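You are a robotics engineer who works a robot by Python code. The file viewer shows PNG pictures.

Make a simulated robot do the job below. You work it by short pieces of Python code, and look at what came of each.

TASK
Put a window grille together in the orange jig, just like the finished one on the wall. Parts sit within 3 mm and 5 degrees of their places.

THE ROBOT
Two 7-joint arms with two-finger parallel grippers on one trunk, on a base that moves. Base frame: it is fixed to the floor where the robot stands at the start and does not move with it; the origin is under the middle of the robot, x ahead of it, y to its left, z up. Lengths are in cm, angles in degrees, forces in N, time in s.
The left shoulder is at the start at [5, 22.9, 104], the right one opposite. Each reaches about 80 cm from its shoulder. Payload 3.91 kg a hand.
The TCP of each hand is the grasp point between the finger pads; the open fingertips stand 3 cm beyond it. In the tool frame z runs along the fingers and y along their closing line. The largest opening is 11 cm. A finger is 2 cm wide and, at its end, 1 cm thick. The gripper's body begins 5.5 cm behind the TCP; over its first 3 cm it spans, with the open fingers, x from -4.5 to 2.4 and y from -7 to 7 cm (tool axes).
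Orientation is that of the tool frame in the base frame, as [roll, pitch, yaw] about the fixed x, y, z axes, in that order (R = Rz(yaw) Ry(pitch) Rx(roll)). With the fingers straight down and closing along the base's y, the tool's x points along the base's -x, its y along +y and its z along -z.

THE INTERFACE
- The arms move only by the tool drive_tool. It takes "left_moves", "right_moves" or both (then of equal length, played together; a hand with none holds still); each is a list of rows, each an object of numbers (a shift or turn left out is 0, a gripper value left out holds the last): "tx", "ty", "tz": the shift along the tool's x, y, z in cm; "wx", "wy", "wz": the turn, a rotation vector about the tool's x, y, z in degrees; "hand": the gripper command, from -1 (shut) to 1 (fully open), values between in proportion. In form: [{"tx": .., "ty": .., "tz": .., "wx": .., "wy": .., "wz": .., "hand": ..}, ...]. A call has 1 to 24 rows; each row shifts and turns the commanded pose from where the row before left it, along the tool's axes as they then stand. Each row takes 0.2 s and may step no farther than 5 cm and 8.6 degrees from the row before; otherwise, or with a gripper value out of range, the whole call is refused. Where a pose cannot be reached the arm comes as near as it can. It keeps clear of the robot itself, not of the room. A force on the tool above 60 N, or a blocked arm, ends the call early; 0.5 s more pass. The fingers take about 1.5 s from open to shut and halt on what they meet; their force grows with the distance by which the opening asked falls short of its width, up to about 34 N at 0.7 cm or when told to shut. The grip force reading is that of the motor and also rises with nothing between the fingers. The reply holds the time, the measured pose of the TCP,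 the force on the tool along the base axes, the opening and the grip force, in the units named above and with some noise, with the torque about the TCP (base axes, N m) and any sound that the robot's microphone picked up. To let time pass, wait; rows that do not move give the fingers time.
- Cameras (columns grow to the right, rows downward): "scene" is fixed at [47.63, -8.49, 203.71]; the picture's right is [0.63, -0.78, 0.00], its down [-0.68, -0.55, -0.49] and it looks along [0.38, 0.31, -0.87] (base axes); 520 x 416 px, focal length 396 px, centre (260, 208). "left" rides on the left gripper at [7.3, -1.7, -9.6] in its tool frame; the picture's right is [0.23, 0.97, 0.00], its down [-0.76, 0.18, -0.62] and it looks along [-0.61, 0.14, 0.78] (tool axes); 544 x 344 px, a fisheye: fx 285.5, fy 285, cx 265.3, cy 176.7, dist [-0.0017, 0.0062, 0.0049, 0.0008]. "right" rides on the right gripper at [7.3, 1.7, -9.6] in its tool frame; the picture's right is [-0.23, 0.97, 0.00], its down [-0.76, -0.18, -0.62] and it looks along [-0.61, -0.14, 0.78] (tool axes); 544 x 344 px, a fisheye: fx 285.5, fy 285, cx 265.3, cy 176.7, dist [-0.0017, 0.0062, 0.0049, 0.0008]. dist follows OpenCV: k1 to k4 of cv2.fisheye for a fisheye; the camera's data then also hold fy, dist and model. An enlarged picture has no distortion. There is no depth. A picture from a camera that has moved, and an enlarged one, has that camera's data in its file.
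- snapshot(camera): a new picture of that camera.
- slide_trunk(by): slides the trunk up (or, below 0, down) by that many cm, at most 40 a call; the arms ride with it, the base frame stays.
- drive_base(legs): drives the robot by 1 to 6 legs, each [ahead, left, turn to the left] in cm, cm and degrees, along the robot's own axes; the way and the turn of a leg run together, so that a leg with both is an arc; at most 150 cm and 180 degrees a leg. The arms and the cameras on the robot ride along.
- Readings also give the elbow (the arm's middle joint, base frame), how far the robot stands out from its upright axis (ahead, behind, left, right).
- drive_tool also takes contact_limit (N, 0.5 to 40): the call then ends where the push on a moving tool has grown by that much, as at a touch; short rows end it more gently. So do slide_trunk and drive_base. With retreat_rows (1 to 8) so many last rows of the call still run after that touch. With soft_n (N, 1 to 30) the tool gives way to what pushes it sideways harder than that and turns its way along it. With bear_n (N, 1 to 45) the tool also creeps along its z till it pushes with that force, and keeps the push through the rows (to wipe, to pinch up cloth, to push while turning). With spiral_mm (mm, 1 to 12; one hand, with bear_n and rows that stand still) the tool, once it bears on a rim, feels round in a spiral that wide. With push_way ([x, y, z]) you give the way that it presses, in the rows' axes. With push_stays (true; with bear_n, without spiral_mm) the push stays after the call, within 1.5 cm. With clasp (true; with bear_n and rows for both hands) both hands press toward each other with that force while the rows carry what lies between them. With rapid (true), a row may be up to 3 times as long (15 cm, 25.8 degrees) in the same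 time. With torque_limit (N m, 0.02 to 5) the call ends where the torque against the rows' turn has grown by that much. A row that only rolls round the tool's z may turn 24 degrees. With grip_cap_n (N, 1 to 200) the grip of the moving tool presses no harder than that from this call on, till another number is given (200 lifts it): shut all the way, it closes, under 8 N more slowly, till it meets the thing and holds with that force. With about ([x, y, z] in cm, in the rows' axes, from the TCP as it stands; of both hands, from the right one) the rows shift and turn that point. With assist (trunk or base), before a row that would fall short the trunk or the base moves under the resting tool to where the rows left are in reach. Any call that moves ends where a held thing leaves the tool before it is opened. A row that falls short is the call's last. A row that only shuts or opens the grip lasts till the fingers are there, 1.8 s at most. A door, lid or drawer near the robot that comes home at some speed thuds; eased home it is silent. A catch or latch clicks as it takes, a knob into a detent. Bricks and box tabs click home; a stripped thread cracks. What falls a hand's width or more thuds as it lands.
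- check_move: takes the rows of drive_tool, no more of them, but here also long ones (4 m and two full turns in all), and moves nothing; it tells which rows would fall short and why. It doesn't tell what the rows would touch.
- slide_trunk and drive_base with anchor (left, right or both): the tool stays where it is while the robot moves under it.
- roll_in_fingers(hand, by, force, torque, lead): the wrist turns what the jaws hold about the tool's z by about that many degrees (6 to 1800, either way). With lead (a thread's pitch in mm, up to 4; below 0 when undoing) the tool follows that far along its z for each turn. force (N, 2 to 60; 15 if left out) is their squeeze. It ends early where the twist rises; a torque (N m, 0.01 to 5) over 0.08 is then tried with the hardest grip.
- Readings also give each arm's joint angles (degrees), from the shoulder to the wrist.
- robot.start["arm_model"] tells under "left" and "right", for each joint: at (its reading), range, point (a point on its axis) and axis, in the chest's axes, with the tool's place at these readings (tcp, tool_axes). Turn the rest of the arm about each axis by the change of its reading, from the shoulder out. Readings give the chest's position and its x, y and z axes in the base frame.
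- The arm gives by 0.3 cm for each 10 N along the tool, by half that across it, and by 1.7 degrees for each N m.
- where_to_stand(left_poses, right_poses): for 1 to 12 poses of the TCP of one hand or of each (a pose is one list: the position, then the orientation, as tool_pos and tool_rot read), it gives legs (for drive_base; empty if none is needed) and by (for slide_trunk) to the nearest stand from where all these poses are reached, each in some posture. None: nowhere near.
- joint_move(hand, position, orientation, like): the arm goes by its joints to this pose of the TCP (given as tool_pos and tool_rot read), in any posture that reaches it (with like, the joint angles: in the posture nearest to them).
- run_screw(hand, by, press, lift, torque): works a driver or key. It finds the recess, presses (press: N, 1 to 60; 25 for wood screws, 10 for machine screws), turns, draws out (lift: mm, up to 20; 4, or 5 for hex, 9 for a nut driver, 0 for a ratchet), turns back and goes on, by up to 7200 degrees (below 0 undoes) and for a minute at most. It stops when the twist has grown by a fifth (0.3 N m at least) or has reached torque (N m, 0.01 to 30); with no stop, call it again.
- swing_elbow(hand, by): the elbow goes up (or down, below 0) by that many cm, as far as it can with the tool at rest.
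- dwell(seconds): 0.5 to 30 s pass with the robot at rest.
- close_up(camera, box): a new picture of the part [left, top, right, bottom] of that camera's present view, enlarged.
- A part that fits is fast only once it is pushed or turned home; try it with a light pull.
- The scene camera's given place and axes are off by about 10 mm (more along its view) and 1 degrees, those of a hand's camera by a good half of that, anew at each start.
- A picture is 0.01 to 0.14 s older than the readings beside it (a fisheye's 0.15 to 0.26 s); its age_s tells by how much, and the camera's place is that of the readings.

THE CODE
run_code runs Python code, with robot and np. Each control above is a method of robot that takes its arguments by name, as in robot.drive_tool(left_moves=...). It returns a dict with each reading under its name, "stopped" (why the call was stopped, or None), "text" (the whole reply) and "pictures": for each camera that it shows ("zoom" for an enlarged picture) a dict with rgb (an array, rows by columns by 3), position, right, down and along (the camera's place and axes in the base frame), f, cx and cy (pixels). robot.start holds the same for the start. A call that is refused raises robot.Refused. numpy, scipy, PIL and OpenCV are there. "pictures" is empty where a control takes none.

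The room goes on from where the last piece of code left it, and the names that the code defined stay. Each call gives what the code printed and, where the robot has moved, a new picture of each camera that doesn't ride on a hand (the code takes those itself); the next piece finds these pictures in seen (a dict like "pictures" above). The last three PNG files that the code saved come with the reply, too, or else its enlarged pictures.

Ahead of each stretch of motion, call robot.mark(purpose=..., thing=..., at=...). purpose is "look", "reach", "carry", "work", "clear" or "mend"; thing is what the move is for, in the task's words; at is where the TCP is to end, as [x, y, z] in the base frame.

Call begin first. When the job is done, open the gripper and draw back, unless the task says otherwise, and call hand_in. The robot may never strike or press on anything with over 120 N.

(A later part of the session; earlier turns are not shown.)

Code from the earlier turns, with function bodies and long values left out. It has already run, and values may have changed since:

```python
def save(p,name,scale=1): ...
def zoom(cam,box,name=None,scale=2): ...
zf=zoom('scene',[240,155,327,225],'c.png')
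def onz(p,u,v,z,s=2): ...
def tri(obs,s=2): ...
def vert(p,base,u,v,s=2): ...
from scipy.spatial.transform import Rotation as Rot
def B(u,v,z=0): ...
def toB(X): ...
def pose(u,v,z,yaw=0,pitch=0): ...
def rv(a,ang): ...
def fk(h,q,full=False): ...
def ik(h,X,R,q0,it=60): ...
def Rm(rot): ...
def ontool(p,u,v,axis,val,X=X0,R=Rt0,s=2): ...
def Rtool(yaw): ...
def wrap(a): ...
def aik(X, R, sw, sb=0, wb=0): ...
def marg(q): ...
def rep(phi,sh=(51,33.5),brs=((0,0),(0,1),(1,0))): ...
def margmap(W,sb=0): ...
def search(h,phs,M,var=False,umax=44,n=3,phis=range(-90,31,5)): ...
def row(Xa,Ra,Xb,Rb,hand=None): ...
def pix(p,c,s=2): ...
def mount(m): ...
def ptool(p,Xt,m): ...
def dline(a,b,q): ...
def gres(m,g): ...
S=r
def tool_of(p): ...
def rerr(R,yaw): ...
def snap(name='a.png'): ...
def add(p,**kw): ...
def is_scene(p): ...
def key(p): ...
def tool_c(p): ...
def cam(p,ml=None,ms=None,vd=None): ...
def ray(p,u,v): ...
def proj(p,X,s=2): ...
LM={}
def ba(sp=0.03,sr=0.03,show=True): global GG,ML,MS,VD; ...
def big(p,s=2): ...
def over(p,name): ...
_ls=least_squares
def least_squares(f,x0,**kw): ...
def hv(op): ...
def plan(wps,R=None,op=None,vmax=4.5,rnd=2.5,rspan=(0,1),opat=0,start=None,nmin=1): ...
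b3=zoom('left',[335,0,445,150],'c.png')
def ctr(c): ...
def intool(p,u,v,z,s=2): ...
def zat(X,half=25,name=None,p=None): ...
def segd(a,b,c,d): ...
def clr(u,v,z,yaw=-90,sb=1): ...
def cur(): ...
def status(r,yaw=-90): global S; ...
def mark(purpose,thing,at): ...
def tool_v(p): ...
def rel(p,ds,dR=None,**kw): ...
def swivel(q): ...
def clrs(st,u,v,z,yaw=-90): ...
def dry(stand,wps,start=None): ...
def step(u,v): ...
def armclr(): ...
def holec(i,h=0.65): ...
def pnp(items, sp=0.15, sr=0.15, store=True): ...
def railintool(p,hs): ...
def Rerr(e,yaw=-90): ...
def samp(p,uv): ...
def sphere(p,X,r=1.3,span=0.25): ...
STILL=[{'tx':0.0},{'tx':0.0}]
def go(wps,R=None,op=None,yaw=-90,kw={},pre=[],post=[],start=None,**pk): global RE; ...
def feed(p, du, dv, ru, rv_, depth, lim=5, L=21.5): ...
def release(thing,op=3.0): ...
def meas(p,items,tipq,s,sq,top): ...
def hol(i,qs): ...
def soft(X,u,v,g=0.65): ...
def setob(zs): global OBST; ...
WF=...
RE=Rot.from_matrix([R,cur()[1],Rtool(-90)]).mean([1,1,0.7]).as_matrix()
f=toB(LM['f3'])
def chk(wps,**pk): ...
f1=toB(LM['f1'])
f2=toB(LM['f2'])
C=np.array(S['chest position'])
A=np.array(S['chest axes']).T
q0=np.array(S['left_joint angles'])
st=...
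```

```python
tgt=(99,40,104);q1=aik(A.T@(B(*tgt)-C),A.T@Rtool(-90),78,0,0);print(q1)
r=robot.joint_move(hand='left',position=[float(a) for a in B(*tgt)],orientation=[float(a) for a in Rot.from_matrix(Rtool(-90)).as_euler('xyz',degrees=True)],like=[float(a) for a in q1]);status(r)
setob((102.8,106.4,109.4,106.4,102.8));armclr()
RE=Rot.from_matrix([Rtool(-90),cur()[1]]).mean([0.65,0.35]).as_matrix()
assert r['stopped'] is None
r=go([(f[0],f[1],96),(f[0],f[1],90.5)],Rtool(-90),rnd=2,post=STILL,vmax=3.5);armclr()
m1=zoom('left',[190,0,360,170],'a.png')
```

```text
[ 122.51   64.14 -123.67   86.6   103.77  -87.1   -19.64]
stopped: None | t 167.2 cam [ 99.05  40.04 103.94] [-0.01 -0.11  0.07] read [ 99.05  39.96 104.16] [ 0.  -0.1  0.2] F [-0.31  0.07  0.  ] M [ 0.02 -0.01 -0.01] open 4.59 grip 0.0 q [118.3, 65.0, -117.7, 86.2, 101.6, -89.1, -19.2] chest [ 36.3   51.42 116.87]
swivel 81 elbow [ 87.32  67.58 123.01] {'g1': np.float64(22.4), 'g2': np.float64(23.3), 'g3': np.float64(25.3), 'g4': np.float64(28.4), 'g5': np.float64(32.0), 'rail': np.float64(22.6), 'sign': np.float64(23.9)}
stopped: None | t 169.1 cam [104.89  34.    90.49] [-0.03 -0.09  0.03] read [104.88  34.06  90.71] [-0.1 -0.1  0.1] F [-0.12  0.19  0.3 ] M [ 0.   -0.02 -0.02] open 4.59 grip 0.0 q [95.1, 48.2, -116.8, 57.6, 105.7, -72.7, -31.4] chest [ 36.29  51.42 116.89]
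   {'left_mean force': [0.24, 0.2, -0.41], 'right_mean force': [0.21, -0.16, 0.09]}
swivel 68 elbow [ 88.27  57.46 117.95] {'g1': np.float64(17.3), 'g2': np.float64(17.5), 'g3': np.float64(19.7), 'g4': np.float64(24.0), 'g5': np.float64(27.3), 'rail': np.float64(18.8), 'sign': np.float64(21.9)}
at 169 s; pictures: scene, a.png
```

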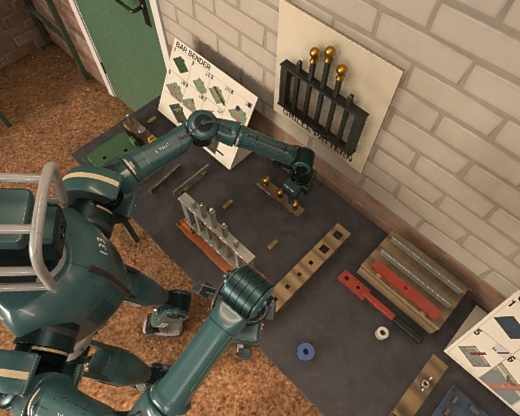

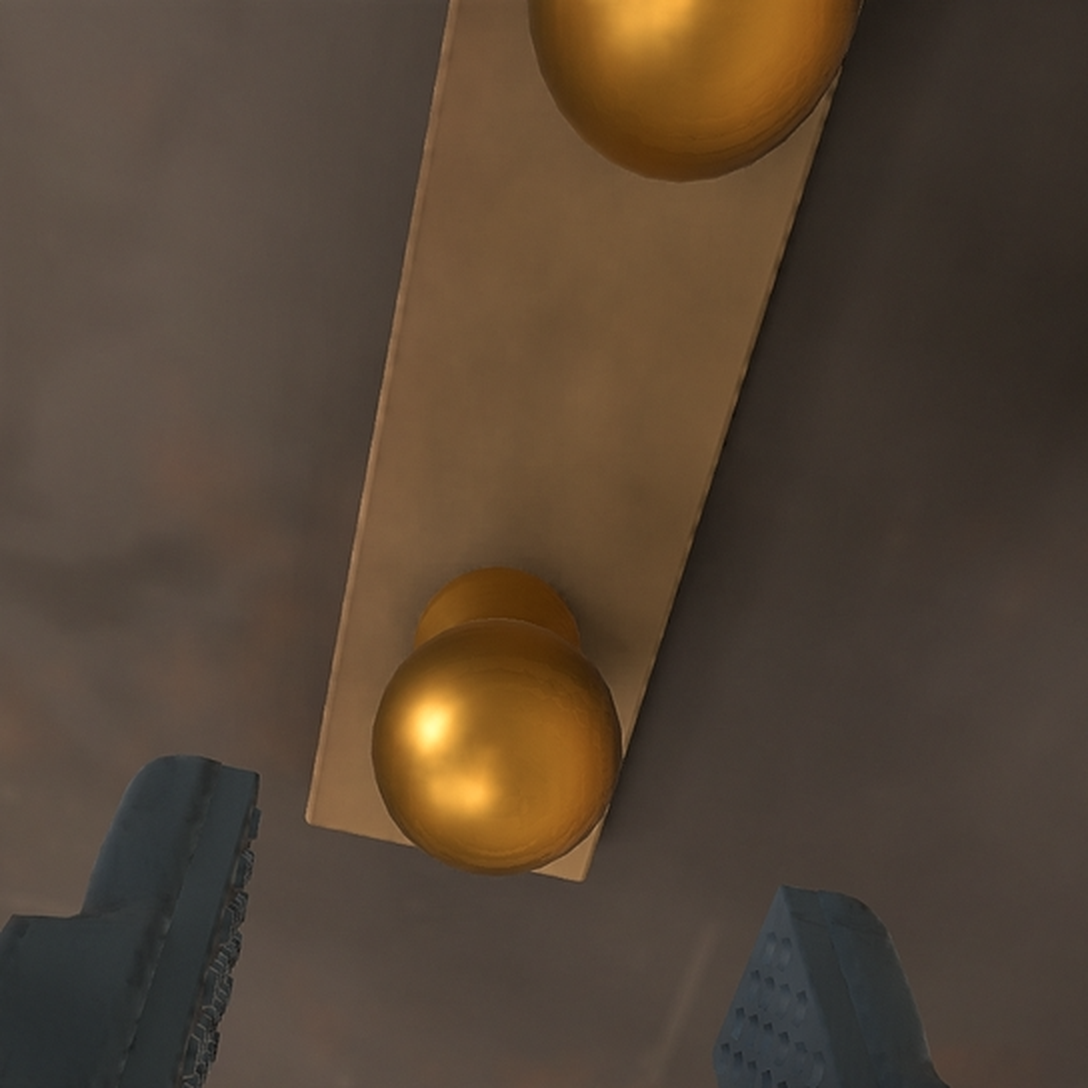

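```python
def ball(p,X):
    q,rad,fr=sphere(p,X,1.36);c=onz(p,*q,X[2]);Xt,Rt=tool_v(p);print('ball',toB(c),'rad',rad,fr,'in tool',Rt.T@(c-Xt));return c
c=toB(ball(m1,LM['f3']));X,R=tool_v(m1)
print('board',toB(tri([(m1,306,822),(zf,684,738),(b3,176,1018)])[0]))
r=go([(c[0],c[1],85.15)],Rtool(-90),start=(X,R),op=3.7,vmax=2,post=STILL);armclr()
m2=zoom('left',[210,70,330,200],'a.png');c=ball(m2,LM['f3'])
```

```text
ball [104.87  33.9   83.64] rad 1.378 0.84 in tool [-0.1  -0.03  6.85]
board [102.87  31.05  80.76]
stopped: None | t 170.4 cam [104.82  34.04  85.06] [-0.13 -0.05  0.11] read [104.89  33.98  85.16] [-0.1 -0.1  0.1] F [-0.34  0.37  0.  ] M [-0.01  0.01 -0.01] open 3.7 grip 0.1 q [88.6, 45.3, -118.0, 52.8, 107.7, -66.6, -33.5] chest [ 36.29  51.42 116.93]
   {'left_mean force': [0.2, -0.28, 0.42], 'right_mean force': [-0.16, -0.16, -0.49]}
swivel 64 elbow [ 88.02  55.94 115.43] {'g1': np.float64(15.4), 'g2': np.float64(15.7), 'g3': np.float64(18.1), 'g4': np.float64(22.4), 'g5': np.float64(25.6), 'rail': np.float64(17.1), 'sign': np.float64(21.6)}
ball [104.8   33.95  83.64] rad 1.381 0.87 in tool [-0.09 -0.02  1.42]
at 170 s; pictures: scene, a.png
```

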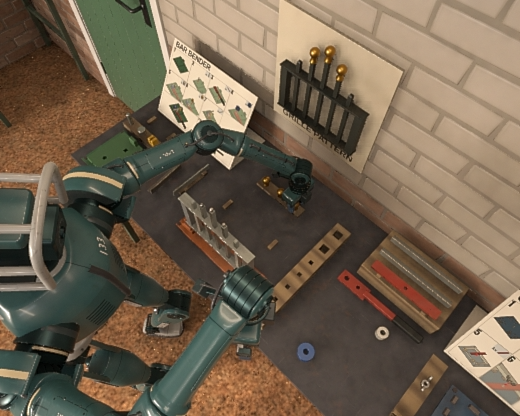

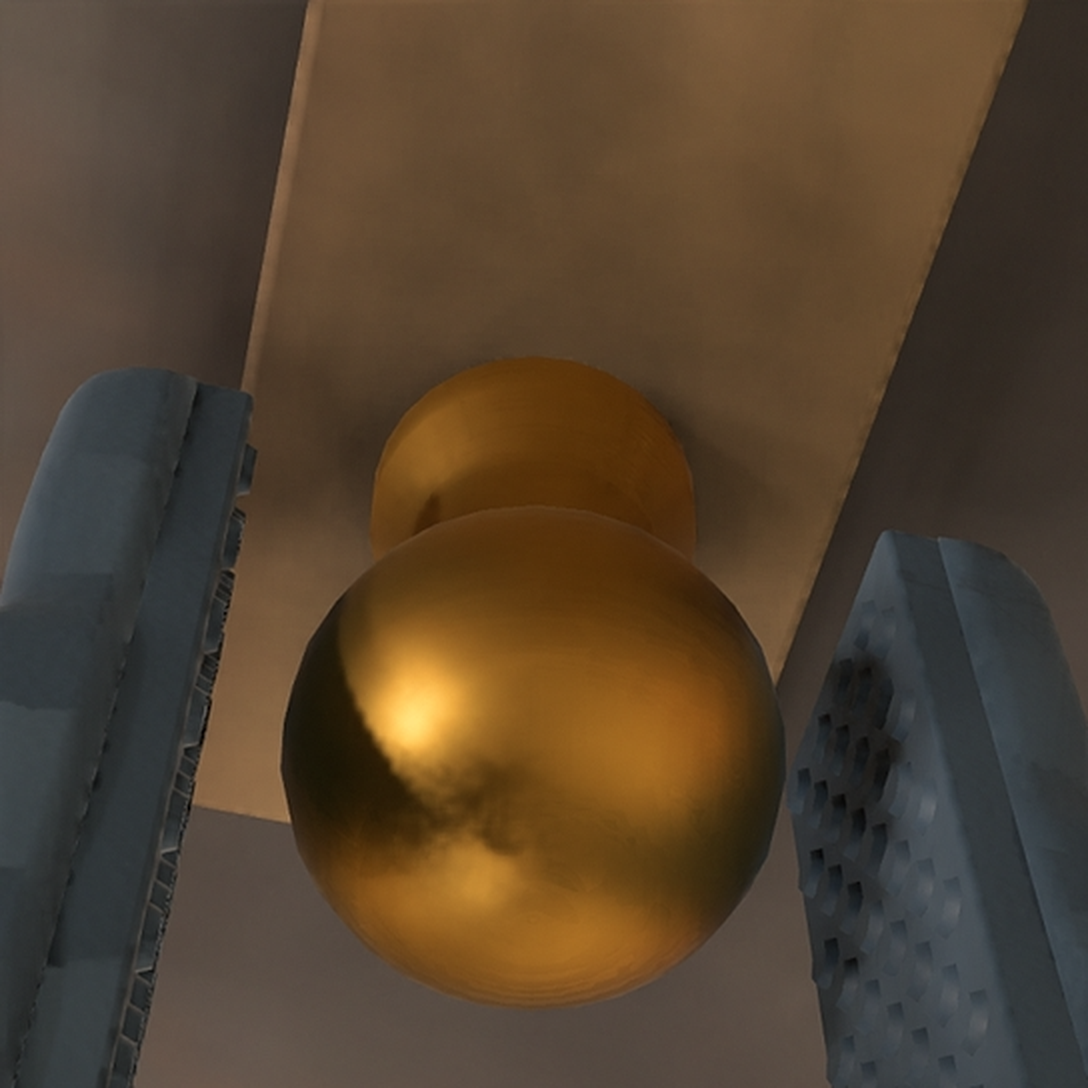

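```python
r=robot.drive_tool(left_moves=[{'hand':-1}]);status(r)
m3=zoom('left',[210,70,330,200],'c.png');assert 2.4<r['left_opening']<2.9
mark('carry','first finial onto the right medium bar',(75.57,36.65,109.4))
b=toB(cur()[0])
r=go([(b[0],b[1],93),(84,36,113),(75.57,36.65,114),(75.57,36.65,111.4)],Rtool(-90),rnd=1.8,vmax=4,post=STILL);armclr()
n0=zoom('left',[210,70,330,200],'a.png');s12=zoom('scene',[185,195,272,265],'b.png');n1=zoom('left',[200,2,340,130],'c.png')
```

```text
stopped: None | t 171.2 cam [104.82  34.03  85.06] [-0.14 -0.09  0.11] read [104.89  33.97  85.17] [-0.1 -0.1  0.1] F [ 0.83 -0.32  0.  ] M [-0.   -0.07 -0.02] open 2.64 grip 34.3 q [88.7, 45.4, -118.0, 52.9, 107.7, -66.5, -33.4] chest [ 36.29  51.42 116.93]
   {'left_mean force': [0.06, -0.24, 0.05], 'right_mean force': [0.43, 0.04, 0.14]}
stopped: None | t 174.5 cam [ 75.45  36.66 111.44] [0.04 0.01 0.06] read [ 75.35  36.58 111.52] [-0.1 -0.1  0.1] F [-0.32  0.17 -1.5 ] M [-0.03  0.03  0.  ] open 2.64 grip 34.0 q [130.2, 55.7, -109.1, 120.6, 116.2, -91.9, 24.0] chest [ 36.3   51.41 116.89]
   {'left_mean force': [0.0, 0.04, -1.6], 'right_mean force': [-0.29, 0.27, 0.3]}
swivel 79 elbow [ 86.06  64.61 128.67] {'g1': np.float64(23.5), 'g2': np.float64(23.8), 'g3': np.float64(20.9), 'g4': np.float64(24.1), 'g5': np.float64(28.1), 'rail': np.float64(24.3), 'sign': np.float64(32.2)}
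at 175 s; pictures: scene, a.png, b.png, c.png
```

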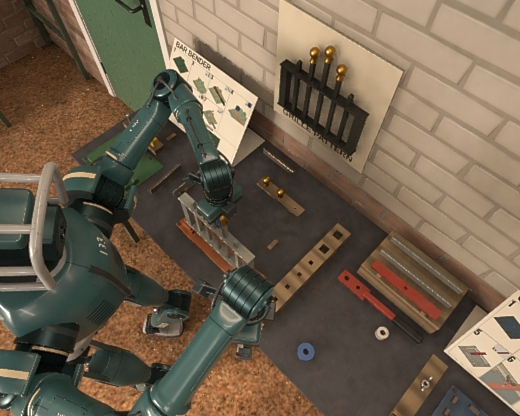

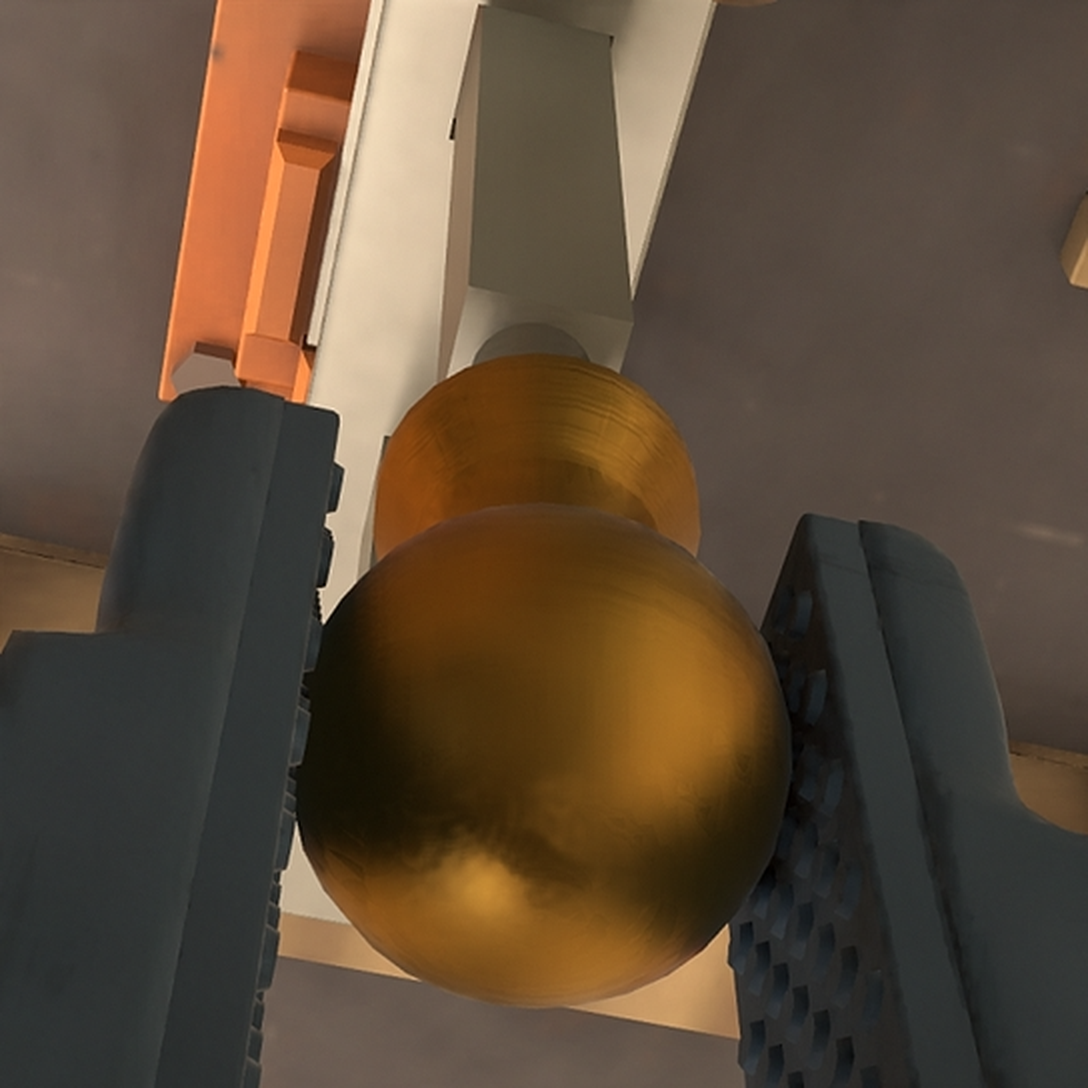

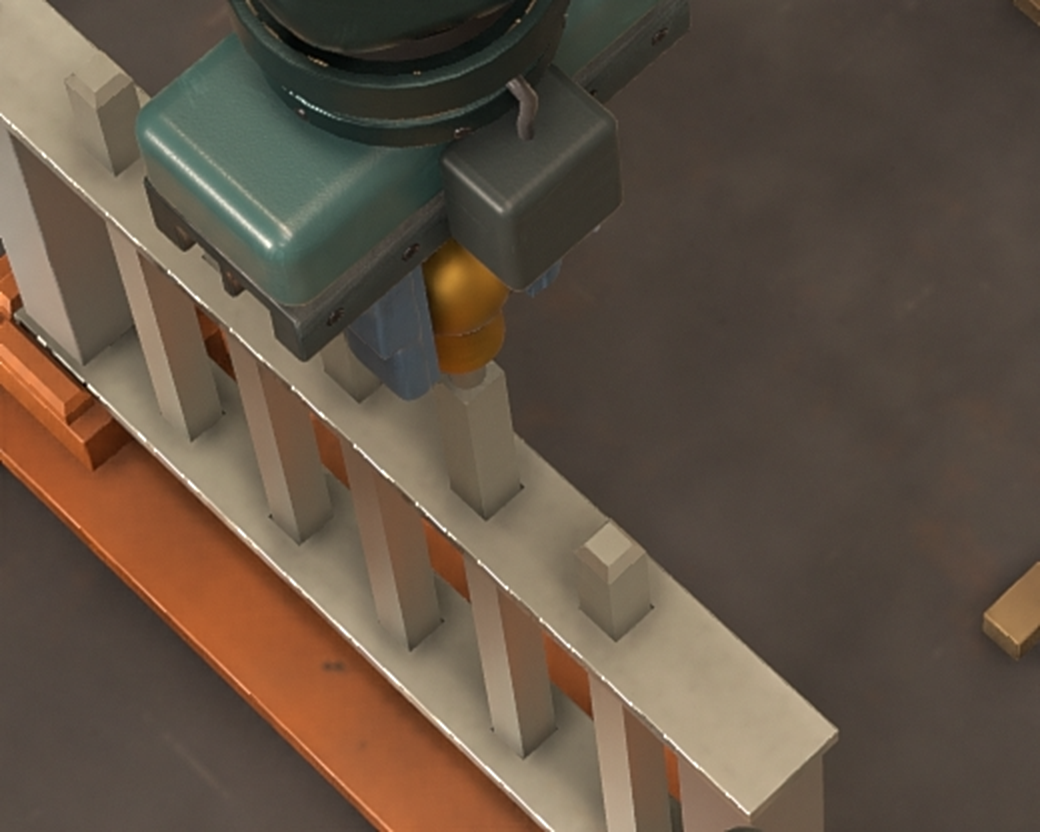

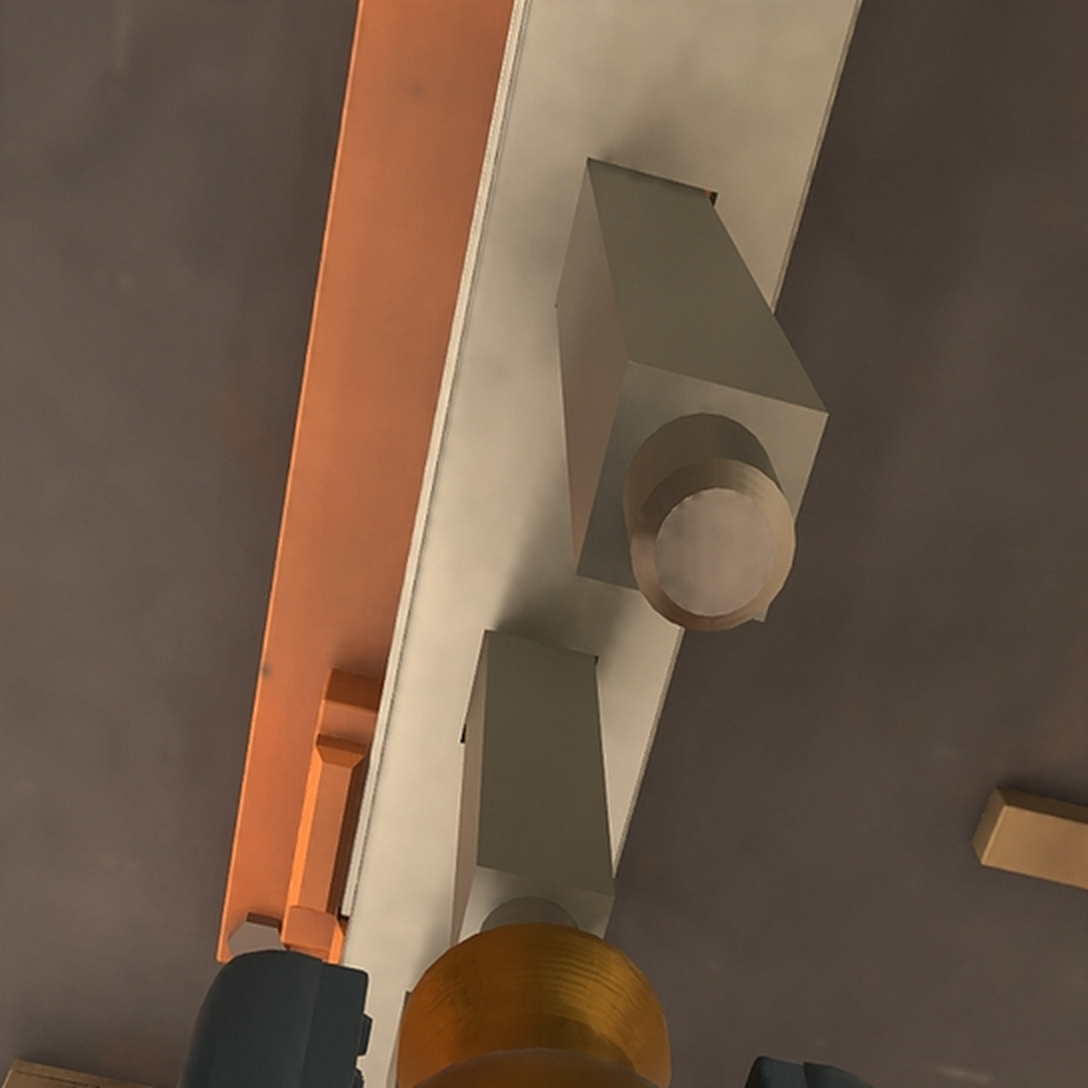

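```python
def circ(P2):
    P2=np.array(P2)[:,:2];s=_ls(lambda x:np.linalg.norm(P2-x[:2],axis=1)-x[2],[*P2.mean(0),1]);return s.x,round(s.fun.std(),3)
pnp([(n1,LM[k],q) for k,q in dict(pin3=(716,553),s3NL=(630,360),s3FR=(764,622),s4NL=(477,865),kRNL=(322,699)).items()]+[(n1,X+B(0.04,0.05,-0.13),q) for X,q in hol(3,[(588,157),(719,193),None,(555,306)])+hol(4,[(485,629),(599,657),None,(460,741)])])
X,R=tool_v(n1);print('tool',toB(X),rerr(R,-90))
sh=[toB(onz(n0,*q,105.04)) for q in [(468,285),(633,323)]];print('shoulder',sh,np.mean(sh,0)-[0,0.6,0])
fl=[(375,520),(378,470),(412,403),(470,366),(540,353),(620,373),(680,440),(699,500),(698,550)]
for z in (4.1,4.3): cc,e=circ([intool(n0,*q,z) for q in fl]);print(z,cc,e,toB(X+R@[cc[0],cc[1],z]))
c=ball(n0,X+R@[-0.05,0,1.4])
```

```text
pnp d [ 0.14  0.07 -0.14] [-0.11  0.02  0.12] rms 1.34
tool [ 75.59  36.73 111.3 ] [-0.07  0.03  0.18]
shoulder [array([ 74.96,  37.22, 105.04]), array([ 76.18,  37.21, 105.04])] [ 75.57  36.62 105.04]
4.1 [ 0.04 -0.01  1.07] 0.021 [ 75.58  36.77 107.2 ]
4.3 [-0.07  0.01  1.08] 0.021 [ 75.6   36.66 107.  ]
ball [ 75.61  36.67 109.9 ] rad 1.381 0.83 in tool [-0.06  0.02  1.4 ]
at 175 s; pictures: none, as the robot has not moved
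```

```python
def rel(p,ds,**kw):
    X,R=tool_v(p) if p is not None else cur();b=toB(X)
    return go([tuple(b+d) for d in ds],RE,start=(X,R),**kw)
r=rel(n1,[(-0.02,-0.04,-0.5),(-0.02,-0.04,-2.5)],vmax=0.3,rnd=0,kw=dict(contact_limit=12))
n0=zoom('left',[210,70,330,200],'a.png');s12=zoom('scene',[200,205,255,250],'b.png')
```

```text
stopped: stopped in row 11 (left hand): the force on the tool changed by as much as was asked; the commanded pose now lies on the row's line, as far along as the tool got | t 177.4 cam [ 75.52  36.41 109.61] [-0.11 -0.11  0.13] read [ 75.54  36.4  109.65] [-0.1 -0.1  0.1] F [-0.61 -0.96  0.9 ] M [-0.05 -0.01 -0.01] open 2.64 grip 34.5 q [129.1, 55.9, -111.4, 122.0, 113.9, -89.1, 24.2] chest [ 36.29  51.42 116.9 ]
   {'heard': 'snap'}
at 177 s; pictures: scene, a.png, b.png
```

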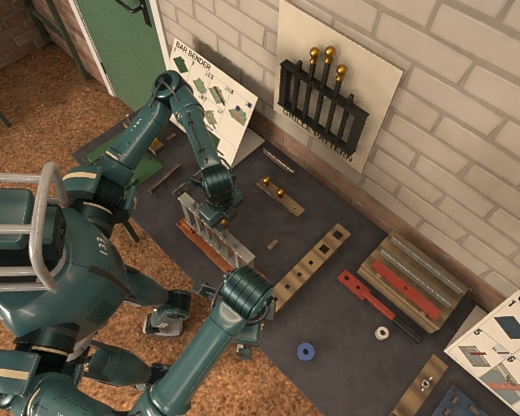

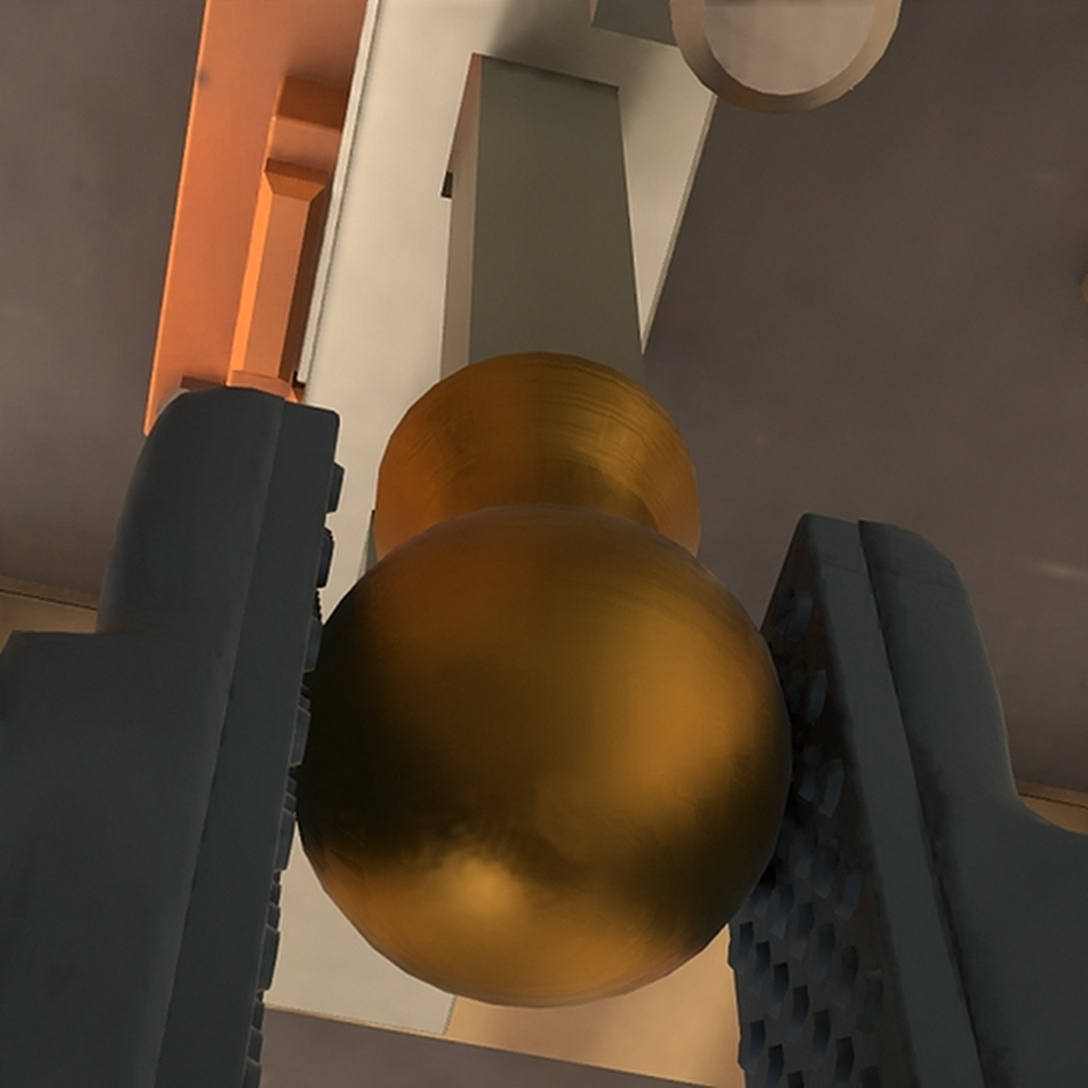

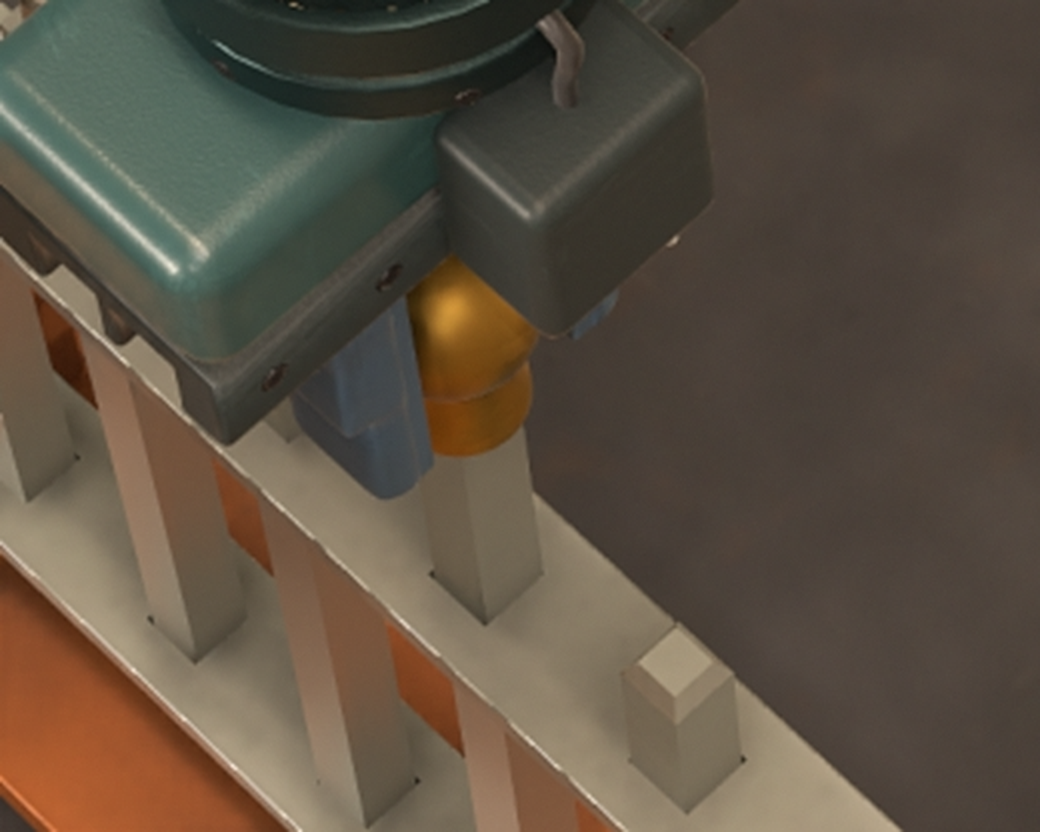

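```python
def pullcheck(thing):
    b=toB(cur()[0]);mark('work',thing,b)
    r=robot.drive_tool(left_moves=[{'tz':-0.3},{'tz':-0.25},{'tx':0.0},{'tx':0.0},{'tx':0.0}]);status(r);return r['left_mean force'][2]
fz=pullcheck('light pull on the first finial');print(fz)
n3=zoom('left',[210,70,330,200],'a.png')
```

```text
stopped: None | t 178.4 cam [ 75.61  36.56 109.97] [-0.09 -0.05  0.15] read [ 75.44  36.51 110.27] [-0.1 -0.   0.1] F [ 0.02 -0.2  -3.5 ] M [ 0.05  0.05 -0.01] open 2.64 grip 34.1 q [129.5, 55.9, -110.9, 121.5, 114.6, -89.8, 24.0] chest [ 36.31  51.42 116.91]
   {'left_mean force': [-0.34, -0.03, -4.24], 'right_mean force': [0.16, 0.26, 0.02]}
-4.24
at 178 s; pictures: scene, a.png
```

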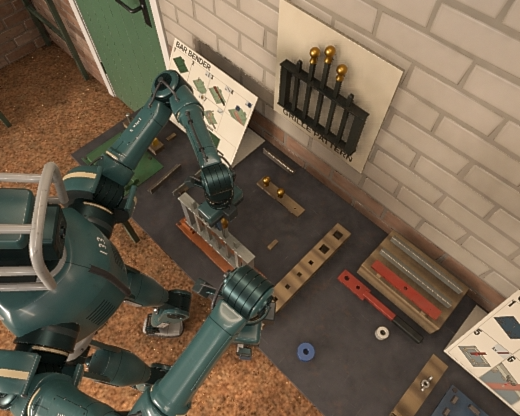

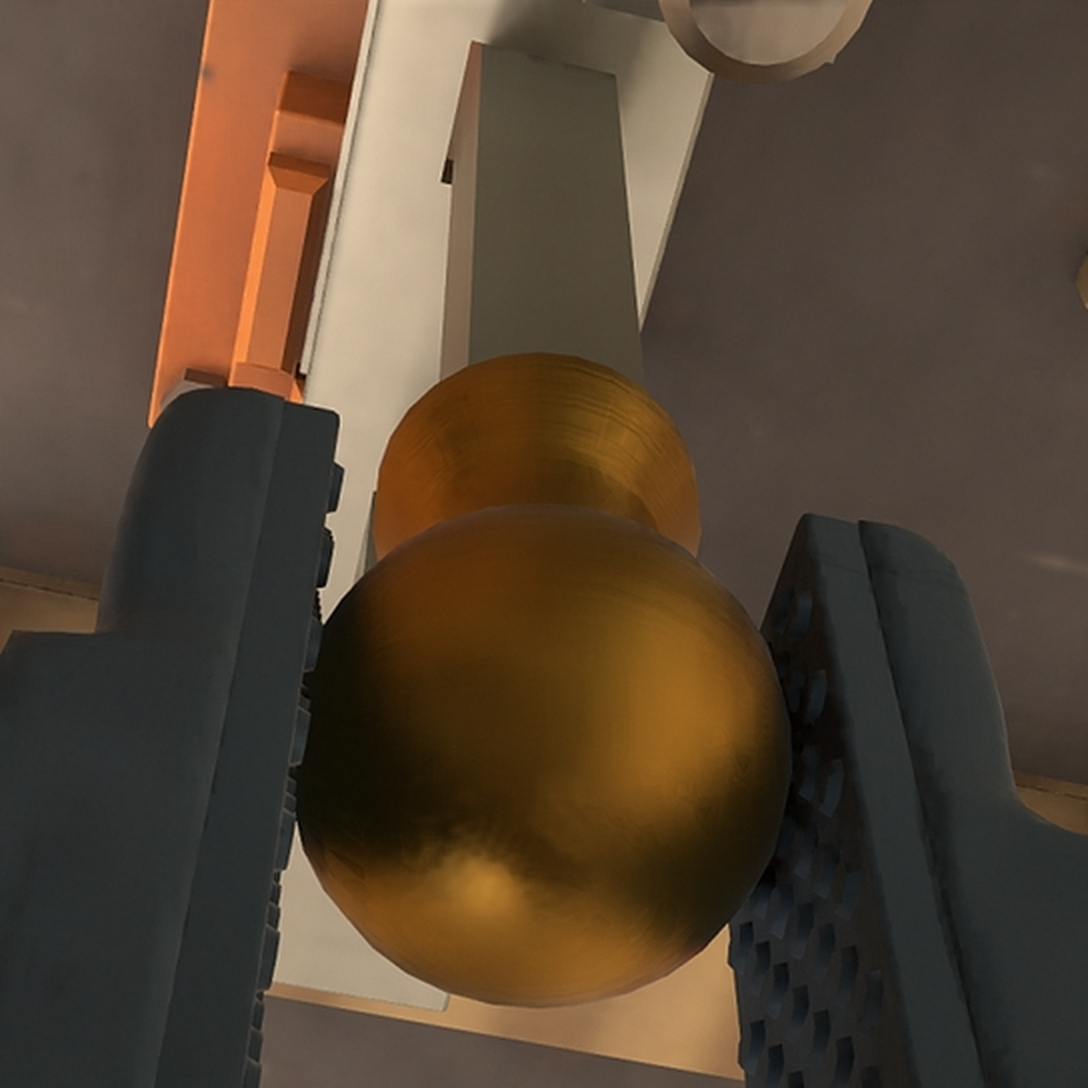

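```python
r=robot.drive_tool(left_moves=[{'tz':0.3},{'tz':0.25}]);status(r)
release('first finial',4.2)
f=toB(LM['f2']);mark('reach','second brass finial',(f[0],f[1],85.15));setob((102.8,106.4,109.4,109.6,102.8))
r=go([(75.57,36.6,117),(84,38,114),(f[0],f[1],97),(f[0],f[1],90.5)],Rtool(-90),rnd=1.8,post=STILL);armclr()
m1=zoom('left',[190,0,360,170],'a.png');s12=zoom('scene',[185,195,272,265],'b.png');c=toB(ball(m1,LM['f2']))
```

```text
stopped: None | t 179.2 cam [ 75.43  36.6  109.53] [-0.12 -0.08  0.15] read [ 75.44  36.52 109.68] [-0.2 -0.2  0.1] F [ 0.82 -0.12 -2.5 ] M [-0.03 -0.02 -0.04] open 2.64 grip 34.0 q [128.9, 56.1, -111.1, 122.2, 113.8, -89.2, 24.4] chest [ 36.3   51.41 116.91]
stopped: None | t 179.8 cam [ 75.45  36.49 109.44] [0.18 0.26 0.1 ] read [ 75.46  36.5  109.7 ] [0.2 0.2 0.1] F [0.  0.  0.2] M [ 0.02  0.01 -0.04] open 4.16 grip 0.0 q [128.8, 56.0, -111.1, 121.8, 114.2, -89.4, 24.1] chest [ 36.3   51.41 116.91]
   {'left_mean force': [-0.22, -0.11, -0.99], 'right_mean force': [0.01, 0.27, 0.34]}
stopped: None | t 183.2 cam [105.06  41.    90.59] [ 0.1   0.09 -0.05] read [104.99  40.84  90.59] [-0.   0.1  0.1] F [ 0.11 -0.09  0.5 ] M [ 0.03 -0.03  0.  ] open 4.16 grip 0.1 q [99.8, 59.8, -120.7, 69.0, 103.2, -71.3, -32.0] chest [ 36.09  51.46 116.9 ]
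   {'left_mean force': [0.34, -0.31, 0.05], 'right_mean force': [0.02, 0.07, 0.27]}
swivel 69 elbow [ 88.19  63.89 118.8 ] {'g1': np.float64(19.8), 'g2': np.float64(20.8), 'g3': np.float64(23.4), 'g4': np.float64(26.7), 'g5': np.float64(30.5), 'rail': np.float64(20.2), 'sign': np.float64(17.9)}
ball [104.96  41.18  83.65] rad 1.386 0.86 in tool [ 0.17 -0.09  6.95]
at 183 s; pictures: scene, a.png, b.png
```

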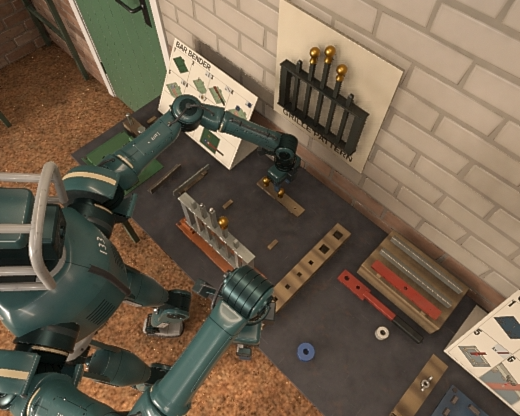

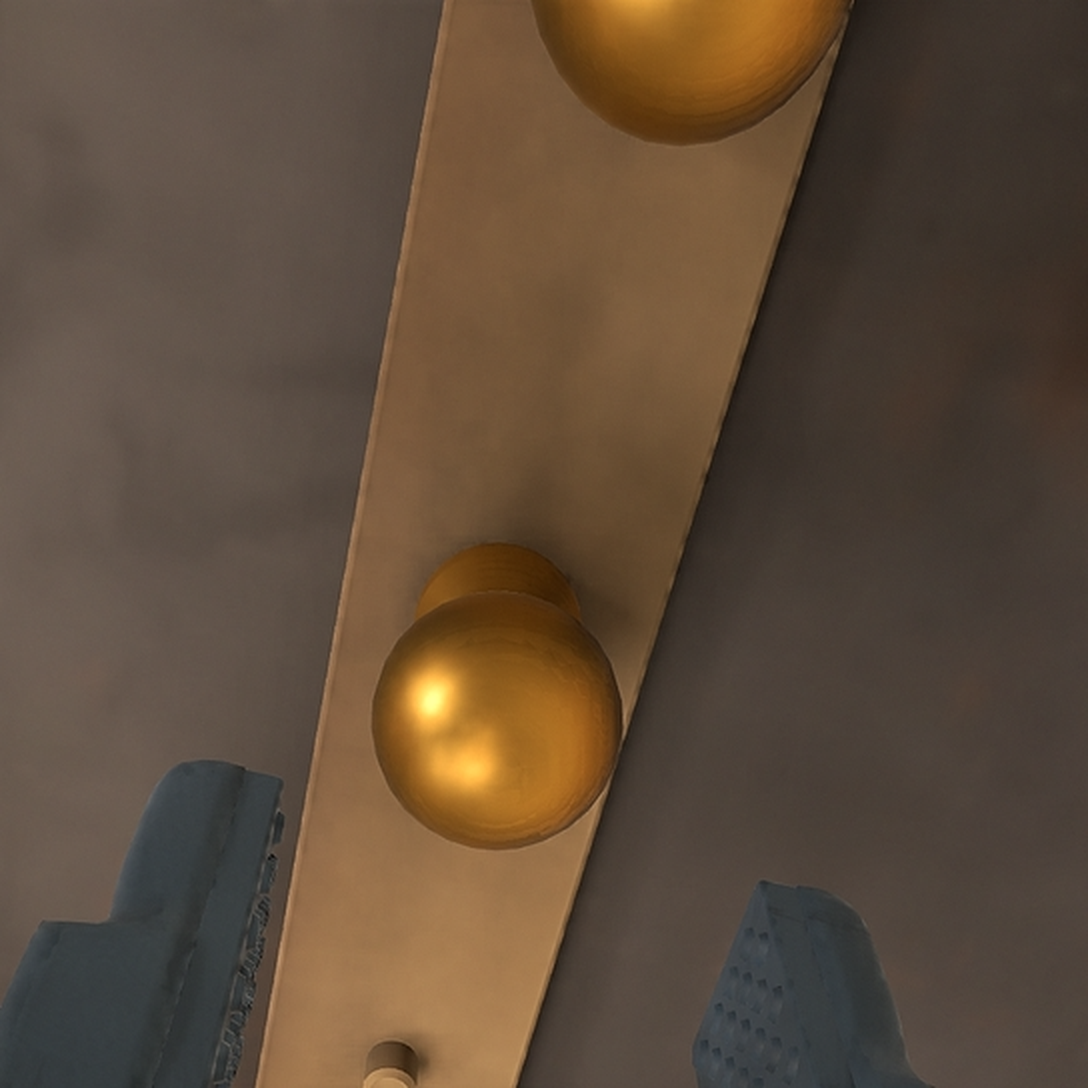

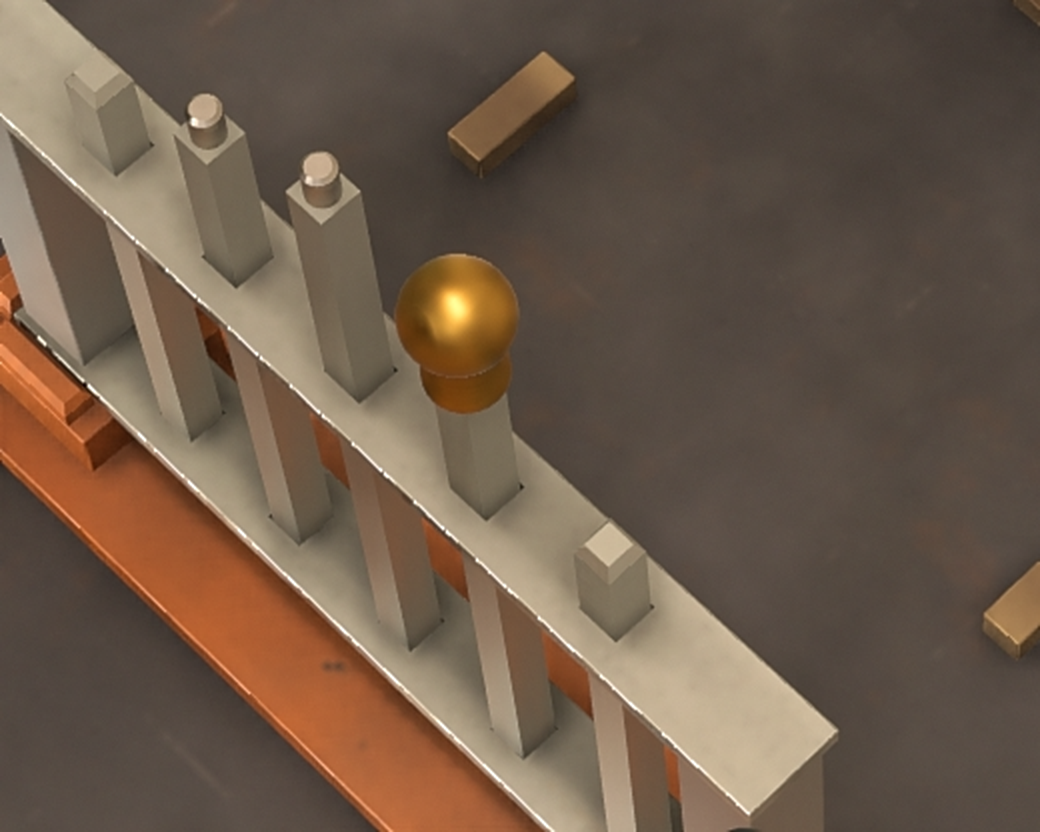

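```python
X,R=tool_v(m1)
r=go([(c[0],c[1],85.15)],Rtool(-90),start=(soft(X,c[0],c[1],0.8),R),op=3.7,vmax=2,post=[{'tx':0.0},{'hand':-1}]);armclr()
assert r['stopped'] is None and 2.5<r['left_opening']<2.8
mark('carry','second finial onto the left medium bar',(75.58,45.58,109.5))
b=toB(cur()[0])
r=go([(b[0],b[1],93),(84,45.5,113),(75.58,45.58,114),(75.58,45.58,111.4)],Rtool(-90),rnd=1.8,vmax=4,post=STILL);armclr()
n0=zoom('left',[210,70,330,200],'a.png');s12=zoom('scene',[170,180,257,250],'b.png');n1=zoom('left',[200,2,340,130],'c.png')
```

```text
stopped: None | t 184.9 cam [104.78  41.15  85.07] [-0.01  0.14  0.08] read [104.88  41.04  85.11] [-0.   0.2  0.1] F [ 0.84 -0.42 -0.9 ] M [ 0.01  0.   -0.01] open 2.69 grip 33.8 q [91.6, 58.1, -119.8, 66.0, 103.4, -64.8, -33.0] chest [ 36.09  51.46 116.9 ]
   {'left_mean force': [0.05, -0.15, 0.24], 'right_mean force': [0.03, 0.09, -0.1]}
swivel 65 elbow [ 88.31  62.88 116.41] {'g1': np.float64(18.5), 'g2': np.float64(19.6), 'g3': np.float64(22.5), 'g4': np.float64(26.1), 'g5': np.float64(29.3), 'rail': np.float64(18.7), 'sign': np.float64(16.9)}
stopped: None | t 188.2 cam [ 75.57  45.61 111.36] [-0.01  0.09 -0.04] read [ 75.38  45.46 111.43] [-0.   0.1  0.1] F [ 0.41  0.94 -1.1 ] M [-0.03 -0.02  0.03] open 2.69 grip 33.8 q [136.0, 73.6, -107.6, 133.5, 117.7, -100.6, 22.9] chest [ 36.26  51.53 116.87]
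   {'left_mean force': [-0.51, -0.17, -1.65], 'right_mean force': [-0.03, -0.49, -0.05]}
swivel 90 elbow [ 85.32  73.25 124.05] {'g1': np.float64(24.1), 'g2': np.float64(23.6), 'g3': np.float64(21.6), 'g4': np.float64(22.8), 'g5': np.float64(30.8), 'rail': np.float64(24.0), 'sign': np.float64(32.5)}
at 188 s; pictures: scene, a.png, b.png, c.png
```

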